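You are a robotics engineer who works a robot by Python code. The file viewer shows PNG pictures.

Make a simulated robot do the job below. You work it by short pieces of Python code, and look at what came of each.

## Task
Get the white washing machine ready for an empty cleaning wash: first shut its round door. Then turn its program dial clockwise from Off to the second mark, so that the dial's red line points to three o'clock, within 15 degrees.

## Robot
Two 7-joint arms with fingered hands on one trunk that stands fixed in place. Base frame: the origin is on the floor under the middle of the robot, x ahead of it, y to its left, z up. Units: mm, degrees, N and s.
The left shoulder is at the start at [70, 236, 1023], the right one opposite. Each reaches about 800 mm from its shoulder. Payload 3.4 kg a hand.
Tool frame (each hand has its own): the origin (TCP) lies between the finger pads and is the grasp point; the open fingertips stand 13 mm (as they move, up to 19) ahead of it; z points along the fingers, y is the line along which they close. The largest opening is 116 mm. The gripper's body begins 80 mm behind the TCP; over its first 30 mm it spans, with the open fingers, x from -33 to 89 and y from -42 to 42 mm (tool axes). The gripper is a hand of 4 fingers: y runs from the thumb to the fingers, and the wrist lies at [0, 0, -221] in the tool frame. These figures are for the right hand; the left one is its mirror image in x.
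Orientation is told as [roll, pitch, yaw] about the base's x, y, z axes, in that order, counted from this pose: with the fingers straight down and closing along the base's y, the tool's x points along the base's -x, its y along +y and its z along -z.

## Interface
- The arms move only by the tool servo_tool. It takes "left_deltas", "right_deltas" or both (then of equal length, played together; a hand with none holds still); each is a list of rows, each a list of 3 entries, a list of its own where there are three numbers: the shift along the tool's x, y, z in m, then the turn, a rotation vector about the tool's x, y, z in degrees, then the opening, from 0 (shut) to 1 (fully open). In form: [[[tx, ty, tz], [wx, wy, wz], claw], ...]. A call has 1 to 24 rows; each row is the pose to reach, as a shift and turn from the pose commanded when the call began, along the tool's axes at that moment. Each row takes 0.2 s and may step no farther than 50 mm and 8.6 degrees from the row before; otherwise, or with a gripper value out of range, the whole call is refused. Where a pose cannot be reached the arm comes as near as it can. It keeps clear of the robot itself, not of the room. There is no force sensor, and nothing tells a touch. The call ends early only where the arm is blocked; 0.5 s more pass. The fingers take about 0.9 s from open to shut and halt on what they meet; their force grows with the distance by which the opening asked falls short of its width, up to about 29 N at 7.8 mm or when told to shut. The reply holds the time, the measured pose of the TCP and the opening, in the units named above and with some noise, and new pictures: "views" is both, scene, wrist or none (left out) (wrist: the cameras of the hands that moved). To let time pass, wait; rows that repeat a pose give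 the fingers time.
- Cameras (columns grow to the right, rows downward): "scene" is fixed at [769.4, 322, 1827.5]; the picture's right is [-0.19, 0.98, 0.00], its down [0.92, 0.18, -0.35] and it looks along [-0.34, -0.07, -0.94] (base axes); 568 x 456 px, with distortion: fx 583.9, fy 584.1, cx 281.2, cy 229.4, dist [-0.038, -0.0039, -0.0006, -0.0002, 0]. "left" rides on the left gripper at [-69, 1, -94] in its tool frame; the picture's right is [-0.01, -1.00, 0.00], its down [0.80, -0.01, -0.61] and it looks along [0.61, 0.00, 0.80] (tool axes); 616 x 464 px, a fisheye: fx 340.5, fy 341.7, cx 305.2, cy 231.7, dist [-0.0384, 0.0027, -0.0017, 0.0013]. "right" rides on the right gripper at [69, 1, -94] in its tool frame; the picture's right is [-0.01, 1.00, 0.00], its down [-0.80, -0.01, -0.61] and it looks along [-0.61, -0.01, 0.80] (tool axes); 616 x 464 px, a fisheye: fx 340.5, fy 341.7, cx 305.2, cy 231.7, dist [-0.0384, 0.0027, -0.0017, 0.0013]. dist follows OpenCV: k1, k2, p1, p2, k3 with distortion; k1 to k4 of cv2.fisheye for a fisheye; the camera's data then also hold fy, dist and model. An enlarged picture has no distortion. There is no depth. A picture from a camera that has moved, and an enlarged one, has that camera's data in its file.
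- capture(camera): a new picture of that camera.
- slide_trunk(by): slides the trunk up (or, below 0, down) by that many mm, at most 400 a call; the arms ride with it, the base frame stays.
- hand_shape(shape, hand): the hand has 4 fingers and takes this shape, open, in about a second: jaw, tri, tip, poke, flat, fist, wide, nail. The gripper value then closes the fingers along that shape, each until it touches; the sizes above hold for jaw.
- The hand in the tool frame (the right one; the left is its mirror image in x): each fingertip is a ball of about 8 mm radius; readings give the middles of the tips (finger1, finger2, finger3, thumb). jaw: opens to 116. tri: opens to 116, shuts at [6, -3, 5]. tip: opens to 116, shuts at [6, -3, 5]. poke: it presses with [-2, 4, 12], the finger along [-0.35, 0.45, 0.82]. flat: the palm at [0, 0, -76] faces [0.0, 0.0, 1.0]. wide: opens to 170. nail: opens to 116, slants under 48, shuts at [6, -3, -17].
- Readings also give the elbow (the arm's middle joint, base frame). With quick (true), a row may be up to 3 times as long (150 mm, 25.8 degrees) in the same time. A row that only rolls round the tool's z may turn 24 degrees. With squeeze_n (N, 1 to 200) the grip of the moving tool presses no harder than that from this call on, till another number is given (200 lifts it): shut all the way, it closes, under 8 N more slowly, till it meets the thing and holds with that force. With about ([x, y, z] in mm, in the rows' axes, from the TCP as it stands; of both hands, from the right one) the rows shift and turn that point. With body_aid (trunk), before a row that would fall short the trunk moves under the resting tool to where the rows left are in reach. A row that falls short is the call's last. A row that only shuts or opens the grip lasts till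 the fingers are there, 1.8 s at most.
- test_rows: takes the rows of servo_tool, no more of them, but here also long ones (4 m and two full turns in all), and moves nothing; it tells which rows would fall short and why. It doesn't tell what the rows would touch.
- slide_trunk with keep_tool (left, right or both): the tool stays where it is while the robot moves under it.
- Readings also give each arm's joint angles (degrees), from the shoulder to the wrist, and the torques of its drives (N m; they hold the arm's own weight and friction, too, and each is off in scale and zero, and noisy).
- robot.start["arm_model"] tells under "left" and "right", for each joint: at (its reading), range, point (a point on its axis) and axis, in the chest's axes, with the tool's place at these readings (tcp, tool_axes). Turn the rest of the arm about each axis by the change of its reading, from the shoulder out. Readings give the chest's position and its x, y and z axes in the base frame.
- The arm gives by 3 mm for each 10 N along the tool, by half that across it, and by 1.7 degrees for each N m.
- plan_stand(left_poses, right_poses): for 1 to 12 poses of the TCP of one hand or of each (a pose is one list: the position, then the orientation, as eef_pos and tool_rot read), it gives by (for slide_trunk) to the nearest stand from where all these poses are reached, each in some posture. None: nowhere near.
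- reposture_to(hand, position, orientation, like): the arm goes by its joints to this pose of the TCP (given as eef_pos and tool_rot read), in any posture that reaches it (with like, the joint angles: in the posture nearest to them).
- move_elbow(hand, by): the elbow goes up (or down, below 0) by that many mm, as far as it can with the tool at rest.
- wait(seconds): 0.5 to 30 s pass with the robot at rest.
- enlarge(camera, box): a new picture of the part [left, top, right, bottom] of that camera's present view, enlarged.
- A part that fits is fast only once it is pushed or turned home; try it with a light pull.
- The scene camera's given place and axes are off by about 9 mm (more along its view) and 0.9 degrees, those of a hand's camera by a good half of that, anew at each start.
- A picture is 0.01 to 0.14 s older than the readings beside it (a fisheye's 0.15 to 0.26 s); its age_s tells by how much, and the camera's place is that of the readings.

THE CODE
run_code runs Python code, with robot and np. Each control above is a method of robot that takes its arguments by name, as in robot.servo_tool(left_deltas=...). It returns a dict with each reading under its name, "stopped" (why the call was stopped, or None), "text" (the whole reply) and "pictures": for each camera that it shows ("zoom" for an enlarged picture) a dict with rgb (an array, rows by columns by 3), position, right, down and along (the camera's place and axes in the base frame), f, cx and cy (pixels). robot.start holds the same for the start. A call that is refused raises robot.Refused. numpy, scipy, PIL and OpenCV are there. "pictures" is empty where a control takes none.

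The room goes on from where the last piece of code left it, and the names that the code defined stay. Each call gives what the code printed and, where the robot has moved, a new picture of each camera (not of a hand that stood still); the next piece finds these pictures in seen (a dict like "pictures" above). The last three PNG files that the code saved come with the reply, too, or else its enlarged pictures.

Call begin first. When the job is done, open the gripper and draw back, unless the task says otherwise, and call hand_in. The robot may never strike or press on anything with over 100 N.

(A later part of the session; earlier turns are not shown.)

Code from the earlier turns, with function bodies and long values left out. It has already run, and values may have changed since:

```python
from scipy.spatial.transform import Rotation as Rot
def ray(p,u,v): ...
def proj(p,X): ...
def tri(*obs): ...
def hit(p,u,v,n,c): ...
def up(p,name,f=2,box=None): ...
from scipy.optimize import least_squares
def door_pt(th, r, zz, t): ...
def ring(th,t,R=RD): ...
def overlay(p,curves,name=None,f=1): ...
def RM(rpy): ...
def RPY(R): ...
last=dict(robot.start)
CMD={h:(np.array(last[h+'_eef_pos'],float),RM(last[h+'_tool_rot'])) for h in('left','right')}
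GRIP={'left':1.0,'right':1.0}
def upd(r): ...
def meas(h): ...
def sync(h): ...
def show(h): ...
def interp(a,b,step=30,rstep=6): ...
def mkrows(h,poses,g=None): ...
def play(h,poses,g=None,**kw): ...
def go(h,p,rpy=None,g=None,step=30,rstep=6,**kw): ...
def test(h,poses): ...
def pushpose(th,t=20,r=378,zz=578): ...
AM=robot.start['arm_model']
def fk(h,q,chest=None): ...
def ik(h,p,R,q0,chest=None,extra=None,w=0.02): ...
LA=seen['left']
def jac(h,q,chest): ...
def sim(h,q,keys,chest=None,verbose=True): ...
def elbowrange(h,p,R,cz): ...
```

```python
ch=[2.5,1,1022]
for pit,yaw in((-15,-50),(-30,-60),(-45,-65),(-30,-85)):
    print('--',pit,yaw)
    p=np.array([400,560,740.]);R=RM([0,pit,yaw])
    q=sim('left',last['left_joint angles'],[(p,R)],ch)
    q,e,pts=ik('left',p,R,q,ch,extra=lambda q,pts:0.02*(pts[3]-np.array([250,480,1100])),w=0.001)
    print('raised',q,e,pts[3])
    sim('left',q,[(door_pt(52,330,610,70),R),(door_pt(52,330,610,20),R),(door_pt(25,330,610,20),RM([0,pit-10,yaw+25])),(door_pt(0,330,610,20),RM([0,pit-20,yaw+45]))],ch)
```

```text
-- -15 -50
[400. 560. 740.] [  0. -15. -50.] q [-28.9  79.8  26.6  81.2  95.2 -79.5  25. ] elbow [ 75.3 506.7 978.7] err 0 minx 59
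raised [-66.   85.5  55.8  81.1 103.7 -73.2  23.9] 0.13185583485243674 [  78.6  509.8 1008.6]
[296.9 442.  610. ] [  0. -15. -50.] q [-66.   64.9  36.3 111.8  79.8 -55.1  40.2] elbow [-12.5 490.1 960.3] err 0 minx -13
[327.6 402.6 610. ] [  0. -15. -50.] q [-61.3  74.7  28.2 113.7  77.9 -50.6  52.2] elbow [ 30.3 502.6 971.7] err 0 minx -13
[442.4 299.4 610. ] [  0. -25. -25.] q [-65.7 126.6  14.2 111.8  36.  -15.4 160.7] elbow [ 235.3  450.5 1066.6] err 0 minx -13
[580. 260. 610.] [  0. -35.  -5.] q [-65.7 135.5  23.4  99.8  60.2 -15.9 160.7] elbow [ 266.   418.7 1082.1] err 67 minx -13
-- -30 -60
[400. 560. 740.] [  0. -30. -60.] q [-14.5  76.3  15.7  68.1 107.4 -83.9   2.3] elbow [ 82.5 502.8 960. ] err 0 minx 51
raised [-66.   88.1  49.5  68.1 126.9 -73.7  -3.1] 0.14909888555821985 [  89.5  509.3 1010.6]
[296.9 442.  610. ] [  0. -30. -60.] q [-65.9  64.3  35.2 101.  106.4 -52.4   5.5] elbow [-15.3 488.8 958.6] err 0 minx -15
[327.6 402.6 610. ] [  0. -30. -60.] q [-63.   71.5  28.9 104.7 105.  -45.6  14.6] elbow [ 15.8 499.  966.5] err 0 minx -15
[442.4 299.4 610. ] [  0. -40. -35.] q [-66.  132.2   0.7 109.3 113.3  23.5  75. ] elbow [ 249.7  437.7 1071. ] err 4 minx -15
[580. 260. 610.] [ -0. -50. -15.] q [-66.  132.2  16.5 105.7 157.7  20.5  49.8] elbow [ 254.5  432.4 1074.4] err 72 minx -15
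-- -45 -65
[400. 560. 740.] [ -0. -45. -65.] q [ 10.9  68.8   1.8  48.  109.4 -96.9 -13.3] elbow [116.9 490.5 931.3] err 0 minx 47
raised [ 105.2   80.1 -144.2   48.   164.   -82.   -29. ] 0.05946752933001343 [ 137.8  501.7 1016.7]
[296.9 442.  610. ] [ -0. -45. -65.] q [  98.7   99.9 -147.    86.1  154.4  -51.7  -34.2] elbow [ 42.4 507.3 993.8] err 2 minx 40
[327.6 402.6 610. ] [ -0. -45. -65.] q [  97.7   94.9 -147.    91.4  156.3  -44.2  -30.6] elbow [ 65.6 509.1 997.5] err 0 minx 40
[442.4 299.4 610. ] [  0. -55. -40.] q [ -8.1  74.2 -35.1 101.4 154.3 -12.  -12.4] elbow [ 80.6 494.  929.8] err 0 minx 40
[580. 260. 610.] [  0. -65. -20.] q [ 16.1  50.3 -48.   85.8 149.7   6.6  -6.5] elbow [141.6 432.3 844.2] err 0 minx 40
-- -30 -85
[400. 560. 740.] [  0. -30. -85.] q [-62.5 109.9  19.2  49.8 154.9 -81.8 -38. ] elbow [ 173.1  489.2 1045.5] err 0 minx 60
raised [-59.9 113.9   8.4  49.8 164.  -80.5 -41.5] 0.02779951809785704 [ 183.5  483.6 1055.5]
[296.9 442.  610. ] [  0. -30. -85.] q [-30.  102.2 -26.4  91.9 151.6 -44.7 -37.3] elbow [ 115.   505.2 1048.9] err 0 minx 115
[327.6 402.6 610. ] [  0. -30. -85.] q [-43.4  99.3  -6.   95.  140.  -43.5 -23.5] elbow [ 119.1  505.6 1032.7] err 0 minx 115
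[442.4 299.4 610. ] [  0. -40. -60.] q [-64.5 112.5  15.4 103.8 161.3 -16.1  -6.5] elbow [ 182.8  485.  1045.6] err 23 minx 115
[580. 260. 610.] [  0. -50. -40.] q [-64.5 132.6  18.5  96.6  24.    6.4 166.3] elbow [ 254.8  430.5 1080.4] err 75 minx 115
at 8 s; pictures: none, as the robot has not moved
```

```python
for cz in (1022,900):
  ch=[2.5,1,cz]
  for pit,yaw in((-5,-40),(-15,-52)):
    print('--',cz,pit,yaw)
    R=RM([0,pit,yaw])
    q=sim('left',last['left_joint angles'],[(np.array([400,520,760.]),R),(door_pt(52,240,635,80),R),(door_pt(52,240,635,35),R),(door_pt(35,250,635,35),RM([0,pit-10,-35])),(door_pt(15,270,632,35),RM([0,pit-25,-15])),(np.array([470,280,620.]),RM([0,-55,-10])),(np.array([560,200,570.]),RM([0,-70,-5]))],ch)
```

```text
-- 1022 -5 -40
[400. 520. 760.] [ -0.  -5. -40.] q [-34.   83.6  31.3  94.3  87.7 -83.8  50.7] elbow [ 81.7 508.7 995.8] err 0 minx 68
[361.6 505.3 635. ] [ -0.  -5. -40.] q [-38.5  79.6  16.1  96.   82.1 -64.4  52. ] elbow [ 65.6 505.7 972.5] err 0 minx 64
[389.3 469.8 635. ] [ -0.  -5. -40.] q [-47.5 102.6   9.5  97.   98.6 -46.5  59.2] elbow [ 136.5  501.1 1045. ] err 0 minx 64
[427.9 405.3 635. ] [  0. -15. -35.] q [-55.1 107.7  15.1 101.6  99.6 -33.4  71.4] elbow [ 160.1  493.5 1051.4] err 0 minx 64
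[496.3 338.3 632. ] [ -0. -30. -15.] q [-66.  122.3  19.2 104.7  44.7 -15.5 156.1] elbow [ 221.8  461.4 1060.3] err 1 minx 64
[470. 280. 620.] [ -0. -55. -10.] q [-66.   92.   24.8 121.6  17.3 -17.9 156.1] elbow [ 100.3  508.2 1007.4] err 63 minx 64
[560. 200. 570.] [  0. -70.  -5.] q [-66.  131.7  26.7 102.1  53.7  -9.8 156.1] elbow [ 255.7  430.7 1077. ] err 126 minx 64
-- 1022 -15 -52
[400. 520. 760.] [  0. -15. -52.] q [-30.6  76.5  33.2  91.3  91.2 -84.2  31.5] elbow [ 66.  504.8 968.2] err 0 minx 59
[361.6 505.3 635. ] [  0. -15. -52.] q [-34.4  67.3  21.7  92.3  84.  -69.2  27.7] elbow [ 38.  491.7 928.3] err 0 minx 38
[389.3 469.8 635. ] [  0. -15. -52.] q [-23.9  71.3   8.4  94.4  83.7 -66.3  35.4] elbow [ 62.1 495.6 934.2] err 0 minx 38
[427.9 405.3 635. ] [  0. -25. -35.] q [-21.1  64.9   5.  103.   75.2 -56.9  60. ] elbow [ 55.7 483.9 905.8] err 0 minx 38
[496.3 338.3 632. ] [  0. -40. -15.] q [-11.2  48.2  -4.6 107.2  44.9 -47.3  91.1] elbow [ 62.5 437.6 836.1] err 0 minx 38
[470. 280. 620.] [ -0. -55. -10.] q [-24.8  30.7  -2.7 114.5  19.4 -30.8  98.6] elbow [ -2.9 373.8 796.2] err 0 minx -3
[560. 200. 570.] [  0. -70.  -5.] q [-6.7  2.5 -5.6 82.8 -2.1 -5.9 94.1] elbow [ 66.6 244.4 747.4] err 0 minx -3
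-- 900 -5 -40
[400. 520. 760.] [ -0.  -5. -40.] q [ -27.6   87.7   43.4   92.6   91.9 -101.9   51.9] elbow [ 92.6 509.3 898.4] err 0 minx 72
[361.6 505.3 635. ] [ -0.  -5. -40.] q [-34.6  69.7  39.7 104.9  77.9 -93.5  51.8] elbow [ 44.3 498.2 824. ] err 0 minx 44
[389.3 469.8 635. ] [ -0.  -5. -40.] q [-31.3  78.6  30.3 105.8  82.8 -86.9  59.8] elbow [ 70.7 506.3 853.7] err 0 minx 44
[427.9 405.3 635. ] [  0. -15. -35.] q [-28.7  84.3  22.6 111.   87.5 -71.7  72.9] elbow [ 85.4 508.5 873.3] err 0 minx 44
[496.3 338.3 632. ] [ -0. -30. -15.] q [-39.  105.3  18.9 116.4  76.9 -38.3 118. ] elbow [142.3 496.5 946.4] err 0 minx 44
[470. 280. 620.] [ -0. -55. -10.] q [-18.1  84.2 -15.  134.    5.1 -37.6 165. ] elbow [ 85.7 506.6 858.7] err 0 minx 44
[560. 200. 570.] [  0. -70.  -5.] q [  0.6  35.6 -30.4 109.5 -23.7 -36.1 149.8] elbow [ 97.4 382.9 669.8] err 0 minx 44
-- 900 -15 -52
[400. 520. 760.] [  0. -15. -52.] q [ -25.7   82.3   45.3   90.2   95.6 -100.9   35.8] elbow [ 81.2 509.  876.9] err 0 minx 70
[361.6 505.3 635. ] [  0. -15. -52.] q [-33.1  63.8  42.9 101.7  82.6 -92.6  32.9] elbow [ 31.3 489.3 802.5] err 0 minx 31
[389.3 469.8 635. ] [  0. -15. -52.] q [-29.5  69.6  34.4 103.8  85.  -87.5  40.3] elbow [ 51.2 497.2 818.9] err 0 minx 31
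[427.9 405.3 635. ] [  0. -25. -35.] q [-26.5  66.7  28.2 113.5  80.9 -75.   65.7] elbow [ 50.  491.9 803.5] err 0 minx 31
[496.3 338.3 632. ] [  0. -40. -15.] q [-12.   65.5   4.6 120.8  56.7 -56.1 103.3] elbow [ 75.1 485.1 785.5] err 0 minx 31
[470. 280. 620.] [ -0. -55. -10.] q [-26.1  48.    4.5 133.9  23.6 -46.5 116.2] elbow [ 16.  440.2 725.1] err 0 minx 16
[560. 200. 570.] [  0. -70.  -5.] q [ -7.6  17.8 -14.7 109.5 -12.2 -30.5 119.1] elbow [ 62.9 312.1 636.3] err 0 minx 16
at 8 s; pictures: none, as the robot has not moved
```

```python
def gplay(h,poses,n=2,xmin=45,g=None,tol=12,**kw):
    for i in range(0,len(poses),n):
        chn=poses[i:i+n]
        r=upd(robot.servo_tool(**{h+'_deltas':mkrows(h,chn,g)},**kw));CMD[h]=chn[-1]
        if g is not None: GRIP[h]=g
        e=last[h+'_elbow'];err=meas(h)[0]-CMD[h][0]
        print('  ',meas(h)[0],'err',err,'elbow',np.array(e),'tau',last[h+'_joint torques'])
        if r['stopped']:
            print('STOPPED',r['stopped']);sync(h);show(h);return False
        if h=='left' and e[0]<xmin and e[1]>340:
            print('ELBOW GUARD');show(h);return False
        if np.linalg.norm(err)>tol:
            print('ERR GUARD');show(h);return False
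    show(h);return True
def ggo(h,p,rpy=None,step=20,rstep=4,**kw):
    R=CMD[h][1] if rpy is None else (RM(rpy) if np.ndim(rpy)==1 else rpy)
    return gplay(h,interp(CMD[h],(np.array(p,float),R),step,rstep),**kw)
print('hinge',hit(LA,212,110,[0,0,1],440),hit(LA,207,108,[0,0,1],470))
ok=ggo('left',[450,500,840],[0,-5,-30],g=0.0)
if ok: ok=ggo('left',[385,530,740],[0,-3,-40])
```

```text
hinge [609.6 596.5 440. ] [607.8 597.3 470. ]
   [449.5 470.4 886.2] err [-0.5  1.1  1.2] elbow [ 79.3 508.6 992.2] tau [5.4, 9.08, 6.79, 0.61, 0.08, 0.07, 0.0]
   [450.6 478.9 871.1] err [ 0.6 -0.6  1.1] elbow [  93.7  511.  1017.1] tau [5.67, 9.78, 6.92, -0.13, 0.15, 0.13, 0.0]
   [449.9 488.5 857.3] err [-0.1 -1.2  2.3] elbow [ 106.6  507.3 1042.4] tau [6.56, 9.47, 7.01, -0.42, 0.14, 0.01, 0.03]
   [449.  499.4 841.1] err [-1.  -0.6  1.1] elbow [ 124.8  501.6 1061.7] tau [7.03, 9.12, 6.55, -1.06, 0.26, -0.15, 0.03]
left pos [449.  499.4 841.1] rot [ -0.2  -4.9 -30.1] gap 0.3 err [-1.  -0.6  1.1] elbow [ 124.8  501.6 1061.7]
   q [-34.1 100.4  33.7  88.5 100.7 -84.9  64. ] tau [7.03, 9.12, 6.55, -1.06, 0.26, -0.15, 0.03] chest z 1022.9 stopped None
   [429.3 507.8 811.8] err [-2.1 -0.8  0.4] elbow [ 111.2  508.5 1037.3] tau [6.9, 8.91, 6.84, -0.76, 0.2, -0.13, -0.03]
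   [413.6 516.  784. ] err [ 0.7 -1.1  1.1] elbow [  94.6  511.2 1014.2] tau [6.11, 8.77, 7.12, 0.14, 0.11, -0.2, 0.03]
   [392.1 526.5 754.7] err [-2.2  0.8  0.4] elbow [ 74.6 508.2 987.2] tau [5.11, 8.92, 7.09, 0.64, 0.15, -0.13, -0.05]
   [383.3 530.2 740.2] err [-1.7  0.2  0.2] elbow [ 69.4 507.8 983.8] tau [4.79, 8.7, 7.01, 0.75, 0.13, -0.17, -0.02]
left pos [383.3 530.2 740.2] rot [ -0.1  -3.  -40.1] gap 0.3 err [-1.7  0.2  0.2] elbow [ 69.4 507.8 983.8]
   q [-34.7  79.1  31.6  95.6  82.7 -84.9  49.7] tau [4.79, 8.7, 7.01, 0.75, 0.13, -0.17, -0.02] chest z 1027.3 stopped None
at 18 s; pictures: scene, left
```

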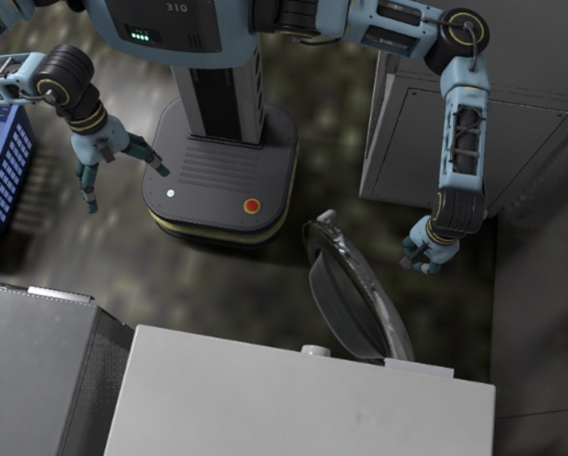

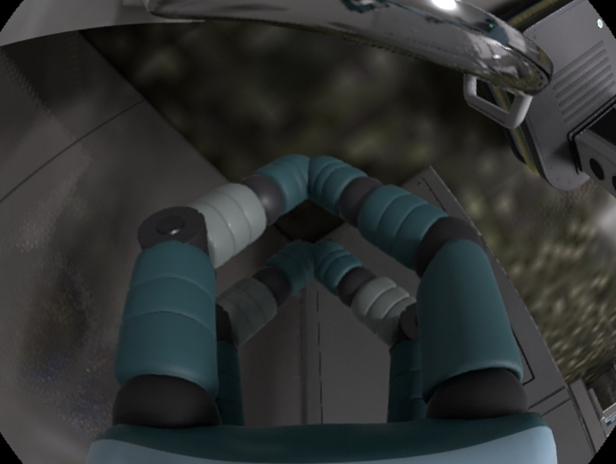

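```python
ok=ggo('left',door_pt(52,230,632,68),[0,-2,-46])
Z=robot.enlarge(camera='right',box=[380,0,616,260])['pictures']['zoom']
```

```text
[379.2 521.8 707.6] err [-3.1  1.1  3.6] elbow [ 70.8 511.6 982.3] tau [4.61, 8.63, 6.87, 0.72, 0.11, -0.03, -0.06]
   [377.1 512.9 668.2] err [-2.5  1.6  0.2] elbow [ 83.2 509.7 994.6] tau [5.75, 8.51, 6.26, -0.11, 0.26, -0.06, -0.05]
   [373.8 501.3 632.9] err [-3.1 -0.7  0.9] elbow [ 111.2  507.1 1019.7] tau [6.13, 7.89, 5.62, -0.38, 0.1, -0.18, -0.01]
left pos [373.8 501.3 632.9] rot [  0.   -2.1 -45.9] gap 0.3 err [-3.1 -0.7  0.9] elbow [ 111.2  507.1 1019.7]
   q [-39.5  95.4   6.3  94.9  93.3 -54.8  49.9] tau [6.13, 7.89, 5.62, -0.38, 0.1, -0.18, -0.01] chest z 1018.2 stopped None
at 21 s; pictures: scene, left, 029_zoom.png
```

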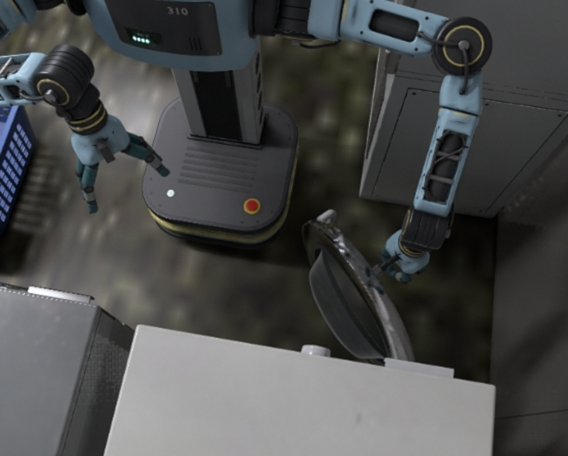

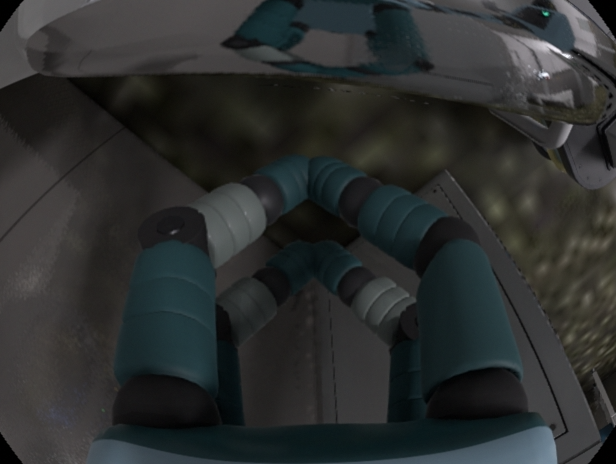

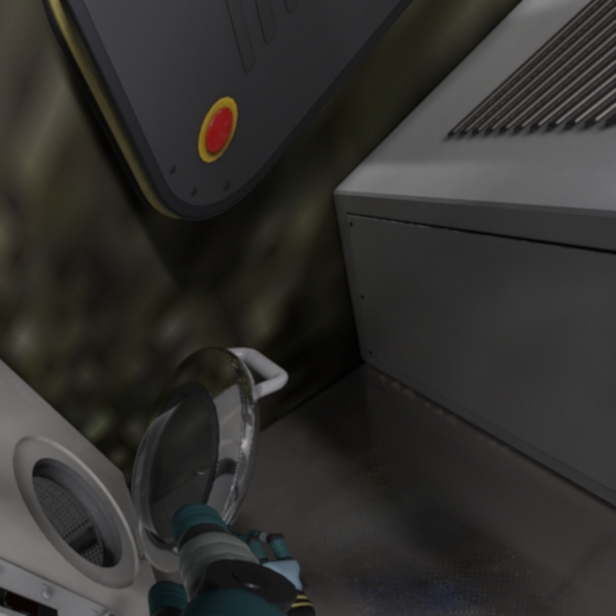

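```python
keys=[(door_pt(52,232,628,35),RM([0,-5,-46])),(door_pt(45,240,628,35),RM([0,-9,-42])),(door_pt(38,248,628,35),RM([0,-13,-37])),(door_pt(30,255,626,35),RM([0,-18,-30]))]
poses=[];a=CMD['left']
for k in keys: poses+=interp(a,k,8,2);a=k
print(len(poses))
ok=gplay('left',poses,n=6)
r=robot.capture(camera='right');up(r['pictures']['right'],'a.png',1.5)
```

```text
19
   [395.4 467.4 629.9] err [-2.7  0.1  1.9] elbow [ 137.8  500.9 1040.4] tau [6.39, 6.03, 5.7, -1.11, 0.24, 0.0, 0.0]
   [412.2 429.4 630. ] err [-1.9  1.7  2. ] elbow [ 147.8  499.9 1041.7] tau [6.9, 5.16, 5.58, -0.91, 0.24, 0.04, -0.05]
   [435.  393.5 628.1] err [-2.7  0.9  1.7] elbow [ 166.6  494.4 1048.6] tau [7.22, 4.48, 5.36, -0.65, 0.12, 0.16, -0.01]
   [439.9 386.9 629.8] err [-2.3  0.2  3.8] elbow [ 168.4  491.3 1055.6] tau [8.13, 4.19, 5.16, -0.4, 0.07, 0.12, -0.01]
left pos [439.9 386.9 629.8] rot [ -0.2 -17.7 -30. ] gap 0.3 err [-2.3  0.2  3.8] elbow [ 168.4  491.3 1055.6]
   q [-56.7 110.3  15.4 103.9  94.6 -28.3  83.8] tau [8.13, 4.19, 5.16, -0.4, 0.07, 0.12, -0.01] chest z 1018.2 stopped None
at 28 s; pictures: scene, left, a.png
```

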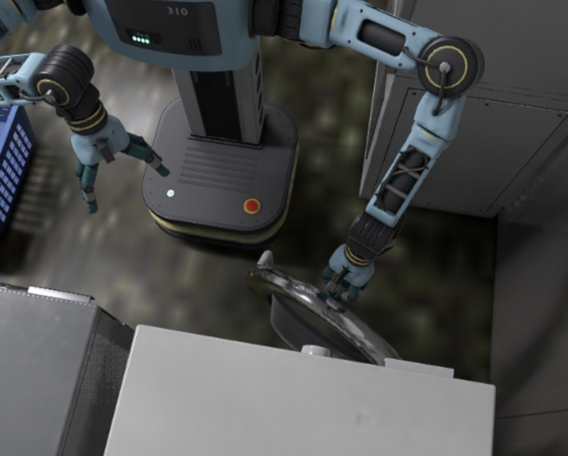

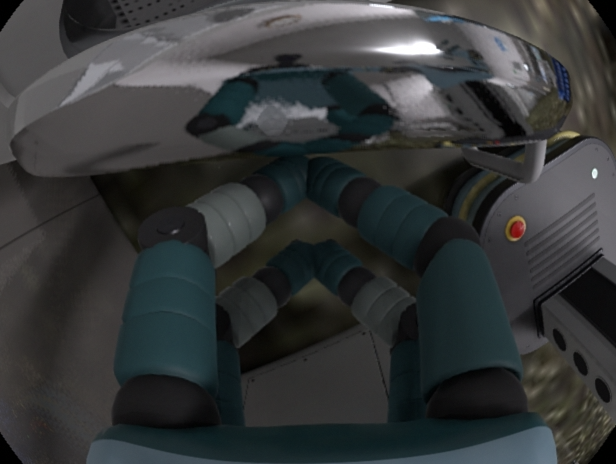

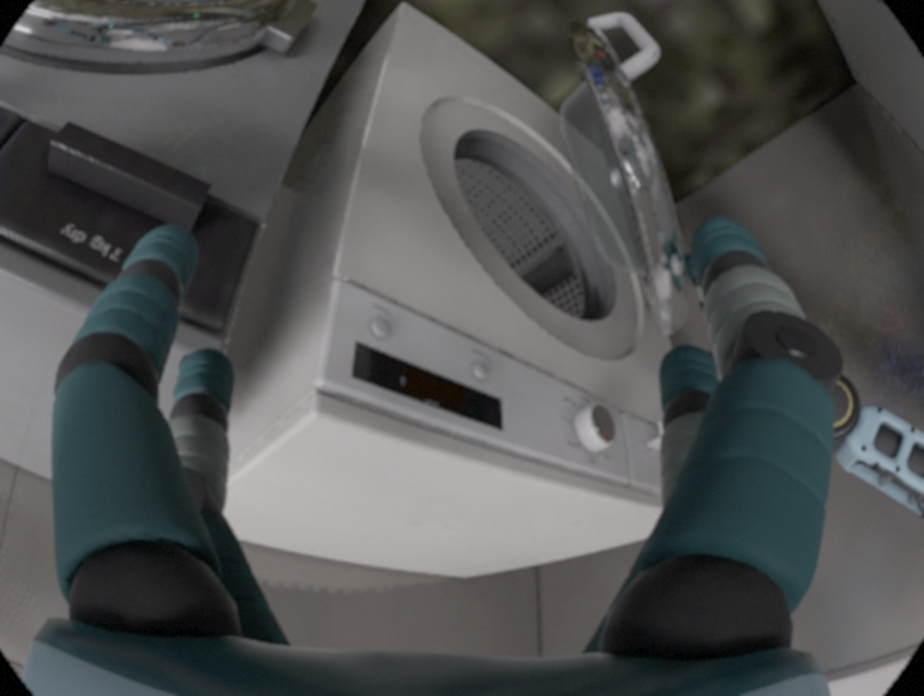

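```python
Z=robot.enlarge(camera='right',box=[270,50,450,250])['pictures']['zoom']
for cz in (1020,900,800,720):
  ch=[2.5,1,cz];print('--',cz)
  q=np.array(last['left_joint angles'])
  for c in np.linspace(1020,cz,8): q=sim('left',q,[CMD['left']],[2.5,1,c],verbose=False)
  print(q,fk('left',q,ch)[2][3])
  sim('left',q,[(door_pt(20,270,622,35),RM([0,-27,-20])),(door_pt(10,290,618,35),RM([0,-38,-10])),(np.array([495,300,615.]),RM([0,-42,-8])),(np.array([490,210,570.]),RM([0,-60,0])),(np.array([575,210,570.]),RM([0,-60,0]))],ch)
```

```text
-- 1020
[-59.5 111.5  16.9 102.2  96.2 -26.7  82.7] [ 177.1  486.6 1051.5]
[474.8 348.3 622. ] [  0. -27. -20.] q [-64.4 119.6  16.8 104.9  61.  -14.  133.4] elbow [ 210.3  468.9 1057.1] err 0 minx 185
[515.2 310.5 618. ] [ -0. -38. -10.] q [-65.9 123.3  21.4 104.9  44.1 -15.6 160.9] elbow [ 226.2  457.9 1061. ] err 28 minx 185
[495. 300. 615.] [ -0. -42.  -8.] q [-65.9 113.8  23.9 111.5  36.4 -19.8 160.9] elbow [ 191.3  480.8 1045.9] err 39 minx 185
[490. 210. 570.] [  0. -60.   0.] q [-65.9 108.8  26.5 119.1  31.8 -21.2 160.9] elbow [ 172.   490.  1037.9] err 119 minx 173
[575. 210. 570.] [  0. -60.   0.] q [-65.9 144.4  19.1  95.   67.9  -6.7 160.9] elbow [ 289.2  386.6 1088.7] err 105 minx 173
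-- 900
[-16.3  87.4   6.3 112.4  86.5 -63.9  81.6] [ 94.9 508.6 883.5]
[474.8 348.3 622. ] [  0. -27. -20.] q [-30.7 102.7  10.  116.6  82.8 -39.8 105.8] elbow [127.6 500.9 941.8] err 0 minx 103
[515.2 310.5 618. ] [ -0. -38. -10.] q [-50.  110.6  23.6 118.9  49.7 -31.5 150.6] elbow [168.9 487.2 949. ] err 0 minx 103
[495. 300. 615.] [ -0. -42.  -8.] q [-53.5 103.9  25.8 125.8  33.9 -36.5 160.9] elbow [148.  497.7 925.9] err 0 minx 103
[490. 210. 570.] [  0. -60.   0.] q [-53.6  88.6  21.9 135.5  16.3 -33.6 160.9] elbow [ 89.2 508.9 881.5] err 84 minx 89
[575. 210. 570.] [  0. -60.   0.] q [-53.6  88.6  21.9 127.8  14.  -22.6 160.9] elbow [ 89.2 508.9 881.5] err 132 minx 89
-- 800
[-11.3  86.5  19.8 113.4  92.6 -81.3  82.5] [ 95.2 508.8 788.1]
[474.8 348.3 622. ] [  0. -27. -20.] q [-13.8  93.2  15.8 118.8  88.9 -63.6 100.8] elbow [102.5 507.8 816.4] err 0 minx 96
[515.2 310.5 618. ] [ -0. -38. -10.] q [-25.5 107.   18.  123.1  73.3 -43.  132.1] elbow [132.9 494.1 868.7] err 0 minx 96
[495. 300. 615.] [ -0. -42.  -8.] q [-20.2  97.9  13.5 131.2  59.7 -48.1 140. ] elbow [111.5 505.2 832.2] err 0 minx 96
[490. 210. 570.] [  0. -60.   0.] q [-58.2  99.4  38.6 140.9  21.5 -49.4 170.3] elbow [134.7 502.2 814.2] err 37 minx 96
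[575. 210. 570.] [  0. -60.   0.] q [-58.2 121.4  42.5 119.4  39.4 -40.8 170.3] elbow [216.5 458.5 866.3] err 36 minx 96
-- 720
[ -7.1  96.1  24.3 109.2 104.1 -86.1  82.5] [101.1 505.9 757.6]
[474.8 348.3 622. ] [  0. -27. -20.] q [-10.1  98.8  23.9 115.4  99.5 -71.7  99.5] elbow [105.3 503.7 768.3] err 0 minx 102
[515.2 310.5 618. ] [ -0. -38. -10.] q [-16.6 106.9  23.9 121.2  87.2 -53.8 123.7] elbow [121.2 493.5 799.7] err 0 minx 102
[495. 300. 615.] [ -0. -42.  -8.] q [-10.5  98.3  20.  130.   75.9 -58.1 131.7] elbow [105.6 504.4 764. ] err 0 minx 102
[490. 210. 570.] [  0. -60.   0.] q [-48.2 101.5  43.3 143.3  35.  -56.2 167.7] elbow [139.2 499.3 754.2] err 23 minx 102
[575. 210. 570.] [  0. -60.   0.] q [-48.2 120.3  43.4 123.1  46.7 -45.4 167.7] elbow [199.5 461.5 808. ] err 25 minx 102
at 28 s; pictures: 037_zoom.png
```

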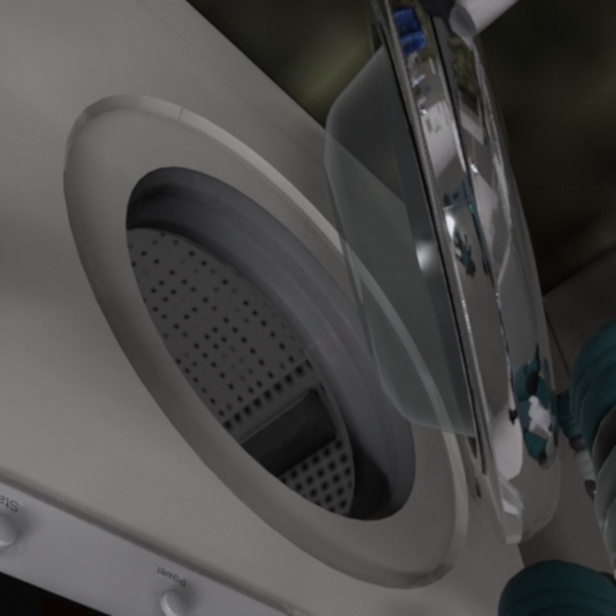

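```python
Z=robot.enlarge(camera='right',box=[335,150,405,220])['pictures']['zoom']
up(Z,'a.png',1.3)
```

```text
at 28 s; pictures: a.png
```

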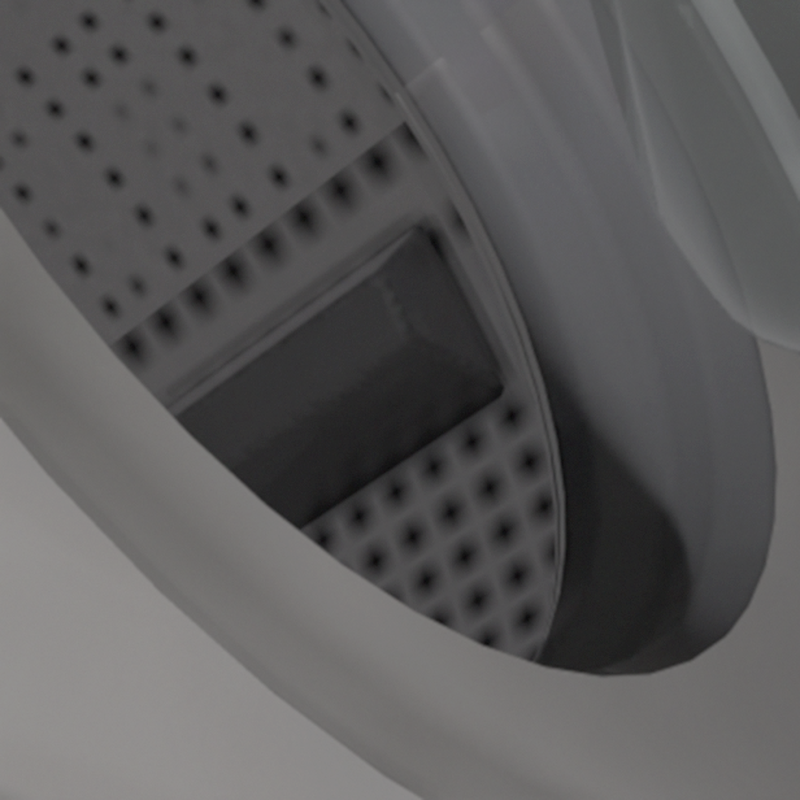

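```python
ok=True
for d in(-50,-50,-50):
    r=upd(robot.slide_trunk(by=d,keep_tool='left'));show('left')
    if last['left_elbow'][0]<60 or r['stopped']: ok=False;break
sync('right');show('right')
if ok:
    sync('left')
    keys=[(door_pt(20,270,622,35),RM([0,-27,-22])),(door_pt(10,290,618,35),RM([0,-36,-14]))]
    poses=[];a=CMD['left']
    for k in keys: poses+=interp(a,k,8,2);a=k
    ok=gplay('left',poses,n=4)
```

```text
left pos [439.8 387.2 629.9] rot [ -0.2 -17.8 -30. ] gap 0.3 err [-2.4  0.5  3.9] elbow [ 132.7  502.6 1002.5]
   q [-40.6 102.5  10.9 109.   92.  -40.7  83. ] tau [6.58, 6.8, 6.33, -0.68, 0.24, 0.18, -0.03] chest z 968.5 stopped None
left pos [440.2 386.4 628.6] rot [ -0.2 -17.8 -30. ] gap 0.3 err [-2.  -0.3  2.6] elbow [ 97.3 508.3 905. ]
   q [-16.   88.9   2.9 112.5  86.4 -60.7  82.1] tau [5.45, 8.23, 7.28, 0.09, 0.11, 0.19, -0.01] chest z 915.7 stopped None
left pos [438.9 387.2 628.3] rot [ -0.2 -17.8 -30. ] gap 0.3 err [-3.3  0.5  2.3] elbow [ 87.6 509.2 838.1]
   q [-18.2  82.8  17.2 114.4  85.9 -74.2  81.8] tau [5.64, 8.95, 6.96, 0.22, 0.25, 0.18, 0.01] chest z 868.1 stopped None
right pos [399.9  -8.3 777.2] rot [  0.1 -19.7  39.9] gap 116.0 err [0. 0. 0.] elbow [ 321.3 -351.5  889.2]
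   q [ 93.3  29.6 -70.5 118.7  87.6 -94.1 -41.1] tau [10.62, -0.8, 5.11, -0.86, -0.18, 0.41, -0.15] chest z 868.1 stopped None
   [461.2 365.1 624.9] err [1.8 0.2 0.2] elbow [ 97.6 508.7 859.6] tau [6.67, 8.36, 6.8, 0.2, 0.16, 0.24, -0.01]
   [481.8 342.3 621.6] err [ 1.3 -0.6  0.2] elbow [119.6 507.4 903.2] tau [6.27, 8.01, 6.77, -0.31, -0.02, 0.31, 0.02]
   [504.4 322.1 619.7] err [0.8 0.8 0.6] elbow [143.7 493.2 928.3] tau [7.05, 6.3, 6.47, -0.62, -0.08, 0.32, 0.03]
   [516.1 311.5 619.3] err [0.9 1.  1.3] elbow [156.4 491.9 928.9] tau [7.44, 5.42, 6.58, -0.6, -0.15, 0.25, 0.02]
left pos [516.1 311.5 619.3] rot [  0.2 -36.2 -13.9] gap 0.3 err [0.9 1.  1.3] elbow [156.4 491.9 928.9]
   q [-39.1 110.2  19.2 119.4  66.5 -33.3 133.6] tau [7.44, 5.42, 6.58, -0.6, -0.15, 0.25, 0.02] chest z 868.1 stopped None
at 37 s; pictures: scene, right, left
```

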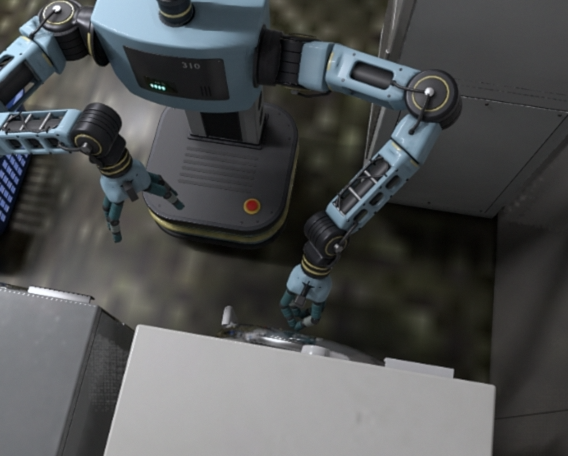

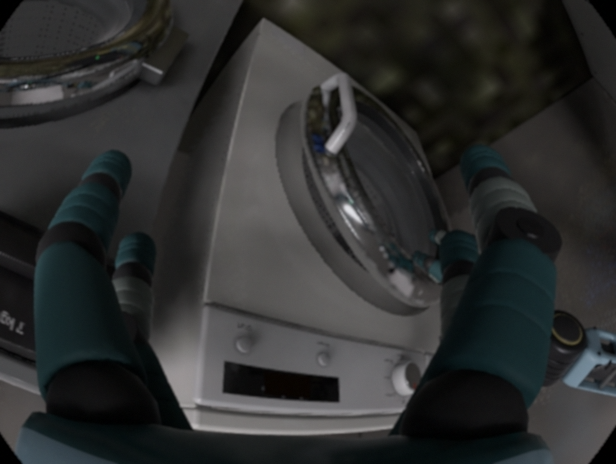

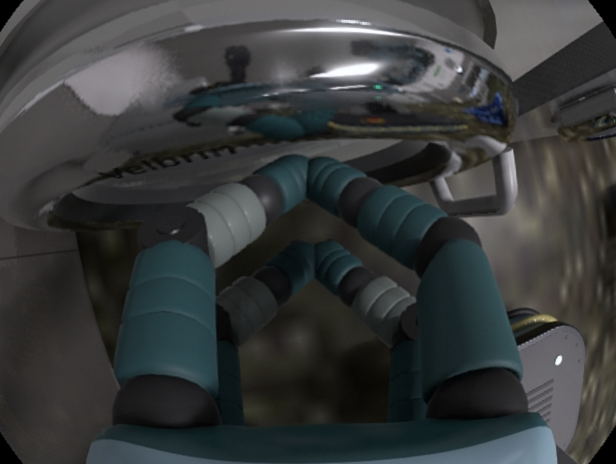

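```python
def RT(rpy,roll): return RM(rpy)@Rot.from_euler('z',roll,degrees=True).as_matrix()
ch=last['chest position']
for roll in(30,60):
  for yaw in (-15,-5):
    print('--',roll,yaw)
    sim('left',last['left_joint angles'],[(np.array([492,310,622.]),RT([0,-40,-14],roll/2)),(np.array([495,260,605.]),RT([0,-60,yaw],roll)),(np.array([500,220,575.]),RT([0,-72,yaw],roll)),(np.array([580,210,575.]),RT([0,-72,yaw],roll))],ch)
```

```text
-- 30 -15
[492. 310. 622.] [ 12.3 -38.4 -33.3] q [-28.2  99.3   9.5 126.   57.2 -36.2 118.8] elbow [117.4 504.4 898.3] err 0 minx 117
[495. 260. 605.] [ 40.9 -48.6 -64.1] q [-61.3 100.3  26.1 130.6 -10.8 -33.4 159.6] elbow [135.5 502.1 875.5] err 0 minx 115
[500. 220. 575.] [ 57.  -55.5 -76.8] q [-61.3  99.1  24.6 133.3 -17.1 -33.3 159.6] elbow [130.  503.4 872.1] err 45 minx 115
[580. 210. 575.] [ 57.  -55.5 -76.8] q [-61.3 119.9  32.3 118.9   3.9 -29.2 159.6] elbow [212.2 464.7 919.1] err 55 minx 115
-- 30 -5
[492. 310. 622.] [ 12.3 -38.4 -33.3] q [-28.2  99.3   9.5 126.   57.2 -36.2 118.8] elbow [117.4 504.4 898.3] err 0 minx 117
[495. 260. 605.] [ 40.9 -48.6 -54.1] q [-65.3 108.5  28.5 133.2  -8.4 -49.9 168.8] elbow [170.5 490.3 887.4] err 0 minx 117
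[500. 220. 575.] [ 57.  -55.5 -66.8] q [-65.3 109.9  26.9 134.6 -14.4 -50.1 168.8] elbow [175.9 487.9 889.5] err 42 minx 117
[580. 210. 575.] [ 57.  -55.5 -66.8] q [-65.3 127.3  34.3 119.5   4.1 -44.2 168.8] elbow [241.6 442.9 921.8] err 48 minx 117
-- 60 -15
[492. 310. 622.] [ 22.8 -33.8 -51. ] q [-25.5 103.4   5.2 126.   56.6 -33.  107.4] elbow [123.5 500.7 915.6] err 0 minx 123
[495. 260. 605.] [ 56.3 -25.7 -88.9] q [-59.1 101.2  23.6 130.6 -11.6 -33.6 131.2] elbow [138.1 501.3 879.1] err 0 minx 121
[500. 220. 575.] [ 69.4 -28.4 -94.9] q [-60.9 123.7  12.7 129.4 -34.7 -52.1 165.4] elbow [220.3 459.2 920.4] err 24 minx 121
[580. 210. 575.] [ 69.4 -28.4 -94.9] q [-60.9 136.4  20.4 117.9 -18.6 -44.2 165.4] elbow [261.5 416.7 944.5] err 36 minx 121
-- 60 -5
[492. 310. 622.] [ 22.8 -33.8 -51. ] q [-25.5 103.4   5.2 126.   56.6 -33.  107.4] elbow [123.5 500.7 915.6] err 0 minx 123
[495. 260. 605.] [ 56.3 -25.7 -78.9] q [-63.  110.   25.8 133.2  -8.8 -50.1 140.8] elbow [174.8 488.  893.4] err 0 minx 123
[500. 220. 575.] [ 69.4 -28.4 -84.9] q [-64.5 131.7  16.1 130.7 -22.6 -64.6 167. ] elbow [250.8 434.1 924.4] err 23 minx 123
[580. 210. 575.] [ 69.4 -28.4 -84.9] q [-64.5 131.7  23.3 118.9 -18.8 -49.1 167. ] elbow [252.6 431.9 926.6] err 42 minx 123
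at 37 s; pictures: none, as the robot has not moved
```

```python
ch=np.array(last['chest position'])
q=sim('left',last['left_joint angles'],[(np.array([492,310,622.]),RM([0,-36,-14]))],ch)
for ez in (820,760,700):
    q2,e,pts=ik('left',np.array([492,310,622.]),RM([0,-36,-14]),q,ch,extra=lambda q,pts:[0.05*(pts[3][2]-ez)],w=0.001)
    print('elbow low',q2,pts[3])
    sim('left',q2,[(np.array([500,220,575.]),RM([0,-65,-10])),(np.array([580,210,575.]),RM([0,-65,-10]))],ch)
print('right')
for yaw in(15,25):
    sim('right',last['right_joint angles'],[(np.array([450,60,680.]),RM([0,-45,30])),(np.array([490,200,575.]),RM([0,-68,yaw])),(np.array([585,205,575.]),RM([0,-68,yaw]))],ch)
print('left to dial')
sim('left',last['left_joint angles'],[(np.array([485,320,625.]),RM([0,-36,-14])),(np.array([500,420,780.]),RM([0,-40,-14])),(np.array([520,400,820.]),RM([0,-60,-5])),(np.array([540,350,797.]),RM([0,-90,0])),(np.array([600,350,797.]),RM([0,-90,0]))],ch)
```

```text
[492. 310. 622.] [ -0. -36. -14.] q [-32.6 103.1  14.9 124.1  64.7 -38.  131. ] elbow [130.1 499.9 912.1] err 0 minx 130
elbow low [-66.   94.9  52.  124.2  63.3 -45.7 125.3] [118.6 505.8 871.2]
[500. 220. 575.] [  0. -65. -10.] q [-66.   98.2  35.8 132.4   8.8 -32.5 169.9] elbow [129.6 503.6 870. ] err 45 minx 120
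[580. 210. 575.] [  0. -65. -10.] q [-66.  120.5  40.4 113.7  28.  -26.9 169.9] elbow [219.7 461.4 911.6] err 46 minx 120
elbow low [-66.   94.9  52.  124.2  63.3 -45.7 125.3] [118.5 505.8 871.2]
[500. 220. 575.] [  0. -65. -10.] q [-66.   98.2  35.8 132.4   8.8 -32.5 169.9] elbow [129.6 503.6 870. ] err 45 minx 120
[580. 210. 575.] [  0. -65. -10.] q [-66.  120.5  40.4 113.7  28.  -26.9 169.9] elbow [219.7 461.4 911.6] err 46 minx 120
elbow low [-66.   94.9  52.  124.2  63.3 -45.7 125.3] [118.3 505.8 871.1]
[500. 220. 575.] [  0. -65. -10.] q [-66.   98.2  35.8 132.4   8.8 -32.5 169.9] elbow [129.6 503.6 870. ] err 45 minx 119
[580. 210. 575.] [  0. -65. -10.] q [-66.  120.5  40.4 113.7  28.  -26.9 169.9] elbow [219.7 461.4 911.6] err 46 minx 119
right
[450.  60. 680.] [  0. -45.  30.] q [ 81.   24.1 -88.7 122.2  39.5 -76.3 -17.8] elbow [ 327.6 -322.8  827.8] err 0 minx 321
[490. 200. 575.] [ -0. -68.  15.] q [  63.5  -13.7 -106.3   75.8   -3.7  -76.8   10.5] elbow [ 297.7 -145.3  745. ] err 0 minx 298
[585. 205. 575.] [ -0. -68.  15.] q [  65.3  -19.2 -103.6   51.9   -0.7  -57.6    7.6] elbow [ 292.9 -120.5  758. ] err 0 minx 293
[450.  60. 680.] [  0. -45.  30.] q [ 81.   24.1 -88.7 122.2  39.5 -76.3 -17.8] elbow [ 327.6 -322.8  827.8] err 0 minx 321
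[490. 200. 575.] [  0. -68.  25.] q [  63.6   -6.2 -104.9   82.9   -6.9  -67.2    6.2] elbow [ 307.  -179.9  741.8] err 0 minx 307
[585. 205. 575.] [  0. -68.  25.] q [  66.1  -11.4 -102.2   60.3   -3.1  -48.9    4.1] elbow [ 307.  -155.5  756.1] err 0 minx 307
left to dial
[485. 320. 625.] [ -0. -36. -14.] q [-25.8  96.3  10.7 125.   65.6 -42.5 124.7] elbow [110.1 506.5 888. ] err 0 minx 110
[500. 420. 780.] [ -0. -40. -14.] q [-11.   79.5  32.5 111.1  85.9 -73.5  92.6] elbow [ 86.6 507.  830. ] err 0 minx 80
[520. 400. 820.] [ -0. -60.  -5.] q [-11.7  68.7  35.4 123.9  65.9 -62.5 108.1] elbow [ 75.3 496.1 781.7] err 0 minx 75
code19:12: UserWarning: Gimbal lock detected. Setting third angle to zero since it is not possible to uniquely determine all angles.
  sim('left',last['left_joint angles'],[(np.array([485,320,625.]),RM([0,-36,-14])),(np.array([500,420,780.]),RM([0,-40,-14])),(np.array([520,400,820.]),RM([0,-60,-5])),(np.array([540,350,797.]),RM([0,-90,0])),(np.array([600,350,797.]),RM([0,-90,0]))],ch)
[540. 350. 797.] [  0. -90.   0.] q [-12.2  40.1  16.5 133.1  15.  -34.6 119.8] elbow [ 53.1 418.  663.5] err 0 minx 53
[600. 350. 797.] [  0. -90.   0.] q [  3.8  41.2   4.9 120.4  13.3 -34.  119.9] elbow [111.4 417.3 666.6] err 0 minx 53
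at 37 s; pictures: none, as the robot has not moved
```

```python
ok=ggo('left',[490,325,625],[0,-36,-14])
if ok: ok=ggo('left',[500,430,800],[0,-42,-20],step=25,n=3)
if ok:
    play('left',[CMD['left']],g=1.0)
    ok=ggo('right',[430,40,700],[0,-45,30],step=25,n=4,g=0.0)
    if ok: ok=ggo('right',[460,180,600],[0,-68,18],step=25,n=4)
```

```text
[489.4 323.8 625.5] err [-0.6 -1.2  0.5] elbow [109.8 504.4 888.4] tau [6.79, 6.61, 6.36, 0.18, -0.03, 0.22, -0.04]
left pos [489.4 323.8 625.5] rot [  0.2 -36.2 -14. ] gap 0.3 err [-0.6 -1.2  0.5] elbow [109.8 504.4 888.4]
   q [-25.6  96.1  11.1 124.4  66.1 -42.7 123.9] tau [6.79, 6.61, 6.36, 0.18, -0.03, 0.22, -0.04] chest z 868.1 stopped None
   [490.6 360.8 683.7] err [-2.7  0.8  0.4] elbow [ 75.2 504.6 804.7] tau [5.99, 8.18, 6.84, 0.63, 0.0, 0.27, 0.01]
   [497.7 396.3 740.7] err [ 1.   1.3 -1. ] elbow [ 80.7 505.1 806.5] tau [5.27, 8.58, 6.78, 0.45, 0.07, 0.39, -0.05]
   [498.3 429.6 798.4] err [-1.7 -0.4 -1.6] elbow [ 86.5 507.3 823.5] tau [6.23, 10.35, 6.82, 0.16, 0.16, 0.35, -0.04]
left pos [498.3 429.6 798.4] rot [  0.1 -42.1 -20.1] gap 0.3 err [-1.7 -0.4 -1.6] elbow [ 86.5 507.3 823.5]
   q [ -8.6  78.3  34.4 107.4  91.3 -75.8  82.5] tau [6.23, 10.35, 6.82, 0.16, 0.16, 0.35, -0.04] chest z 868.1 stopped None
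left pos [498.5 429.4 798.6] rot [  0.1 -42.1 -20.1] gap 116.0 err [-1.5 -0.6 -1.4] elbow [ 91.2 508.9 823.1]
   q [ -8.6  78.4  34.4 107.5  91.3 -75.7  82.7] tau [5.75, 9.92, 6.52, 0.39, 0.23, 0.41, 0.0] chest z 868.1 stopped None
   [416.5  20.  732.2] err [-0.6  0.7 -0.9] elbow [ 321.3 -350.4  862.5] tau [9.53, 0.21, 5.12, 0.12, -0.5, 0.44, -0.11]
   [429.4  39.3 698.6] err [-0.6 -0.7 -1.4] elbow [ 322.4 -341.2  834.5] tau [9.25, -0.81, 5.06, 0.81, -0.64, 0.38, -0.09]
right pos [429.4  39.3 698.6] rot [  0.1 -44.8  29.8] gap 49.2 err [-0.6 -0.7 -1.4] elbow [ 322.4 -341.2  834.5]
   q [ 81.9  28.7 -85.8 130.   42.  -80.2 -16.9] tau [9.25, -0.81, 5.06, 0.81, -0.64, 0.38, -0.09] chest z 868.1 stopped None
   [447.7 119.6 641.6] err [ 0.6 -0.4 -1.3] elbow [ 333.9 -251.1  785. ] tau [9.39, -2.45, 5.16, 1.5, -0.79, 0.23, -0.12]
   [459.9 180.3 599. ] err [-0.1  0.3 -1. ] elbow [ 313.2 -178.3  754.1] tau [8.8, -4.27, 4.79, 2.0, -0.85, 0.12, -0.07]
right pos [459.9 180.3 599. ] rot [ -0.1 -68.2  18.1] gap 0.0 err [-0.1  0.3 -1. ] elbow [ 313.2 -178.3  754.1]
   q [  66.    -6.5 -105.9   92.3   -4.1  -82.9    9. ] tau [8.8, -4.27, 4.79, 2.0, -0.85, 0.12, -0.07] chest z 867.5 stopped None
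at 49 s; pictures: scene, right, left
```

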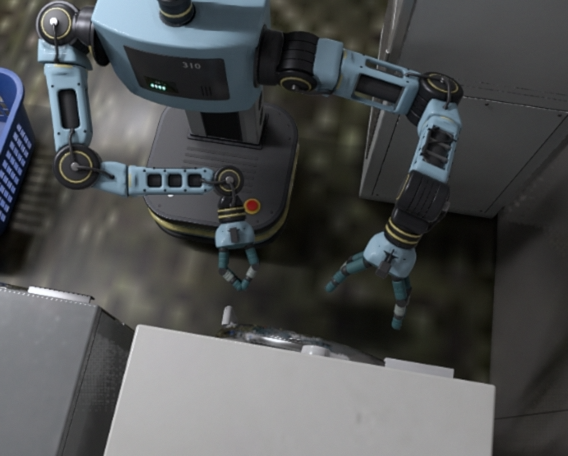

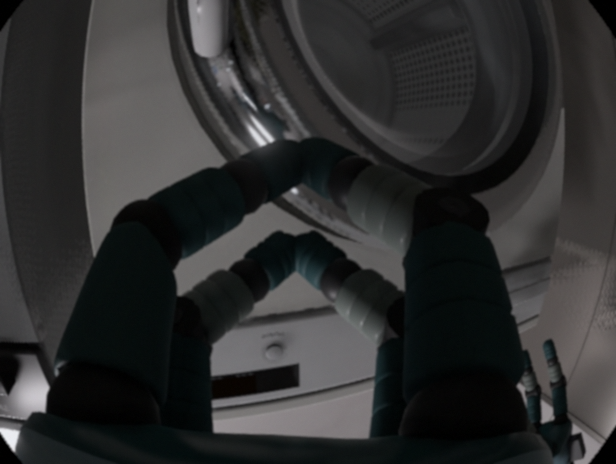

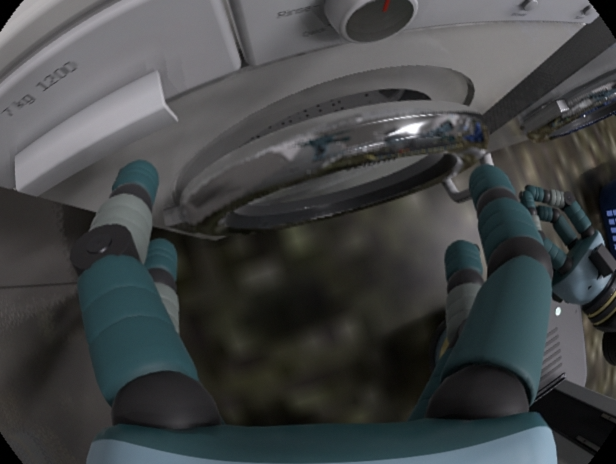

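```python
RB=seen['right'];LB=seen['left']
cs=[ring(8,10,225),ring(8,10,190),ring(8,10,160),ring(8,-20,225)]
overlay(RB,cs,'a.png',2);overlay(LB,cs,'b.png',2)
print(last['right_fingertips'])
```

```text
[[18.8, 7.6, 3.9], [-18.9, 5.1, 4.5], [-19.4, -3.7, 3.3], [19.6, -1.9, 3.4]]
at 49 s; pictures: a.png, b.png
```

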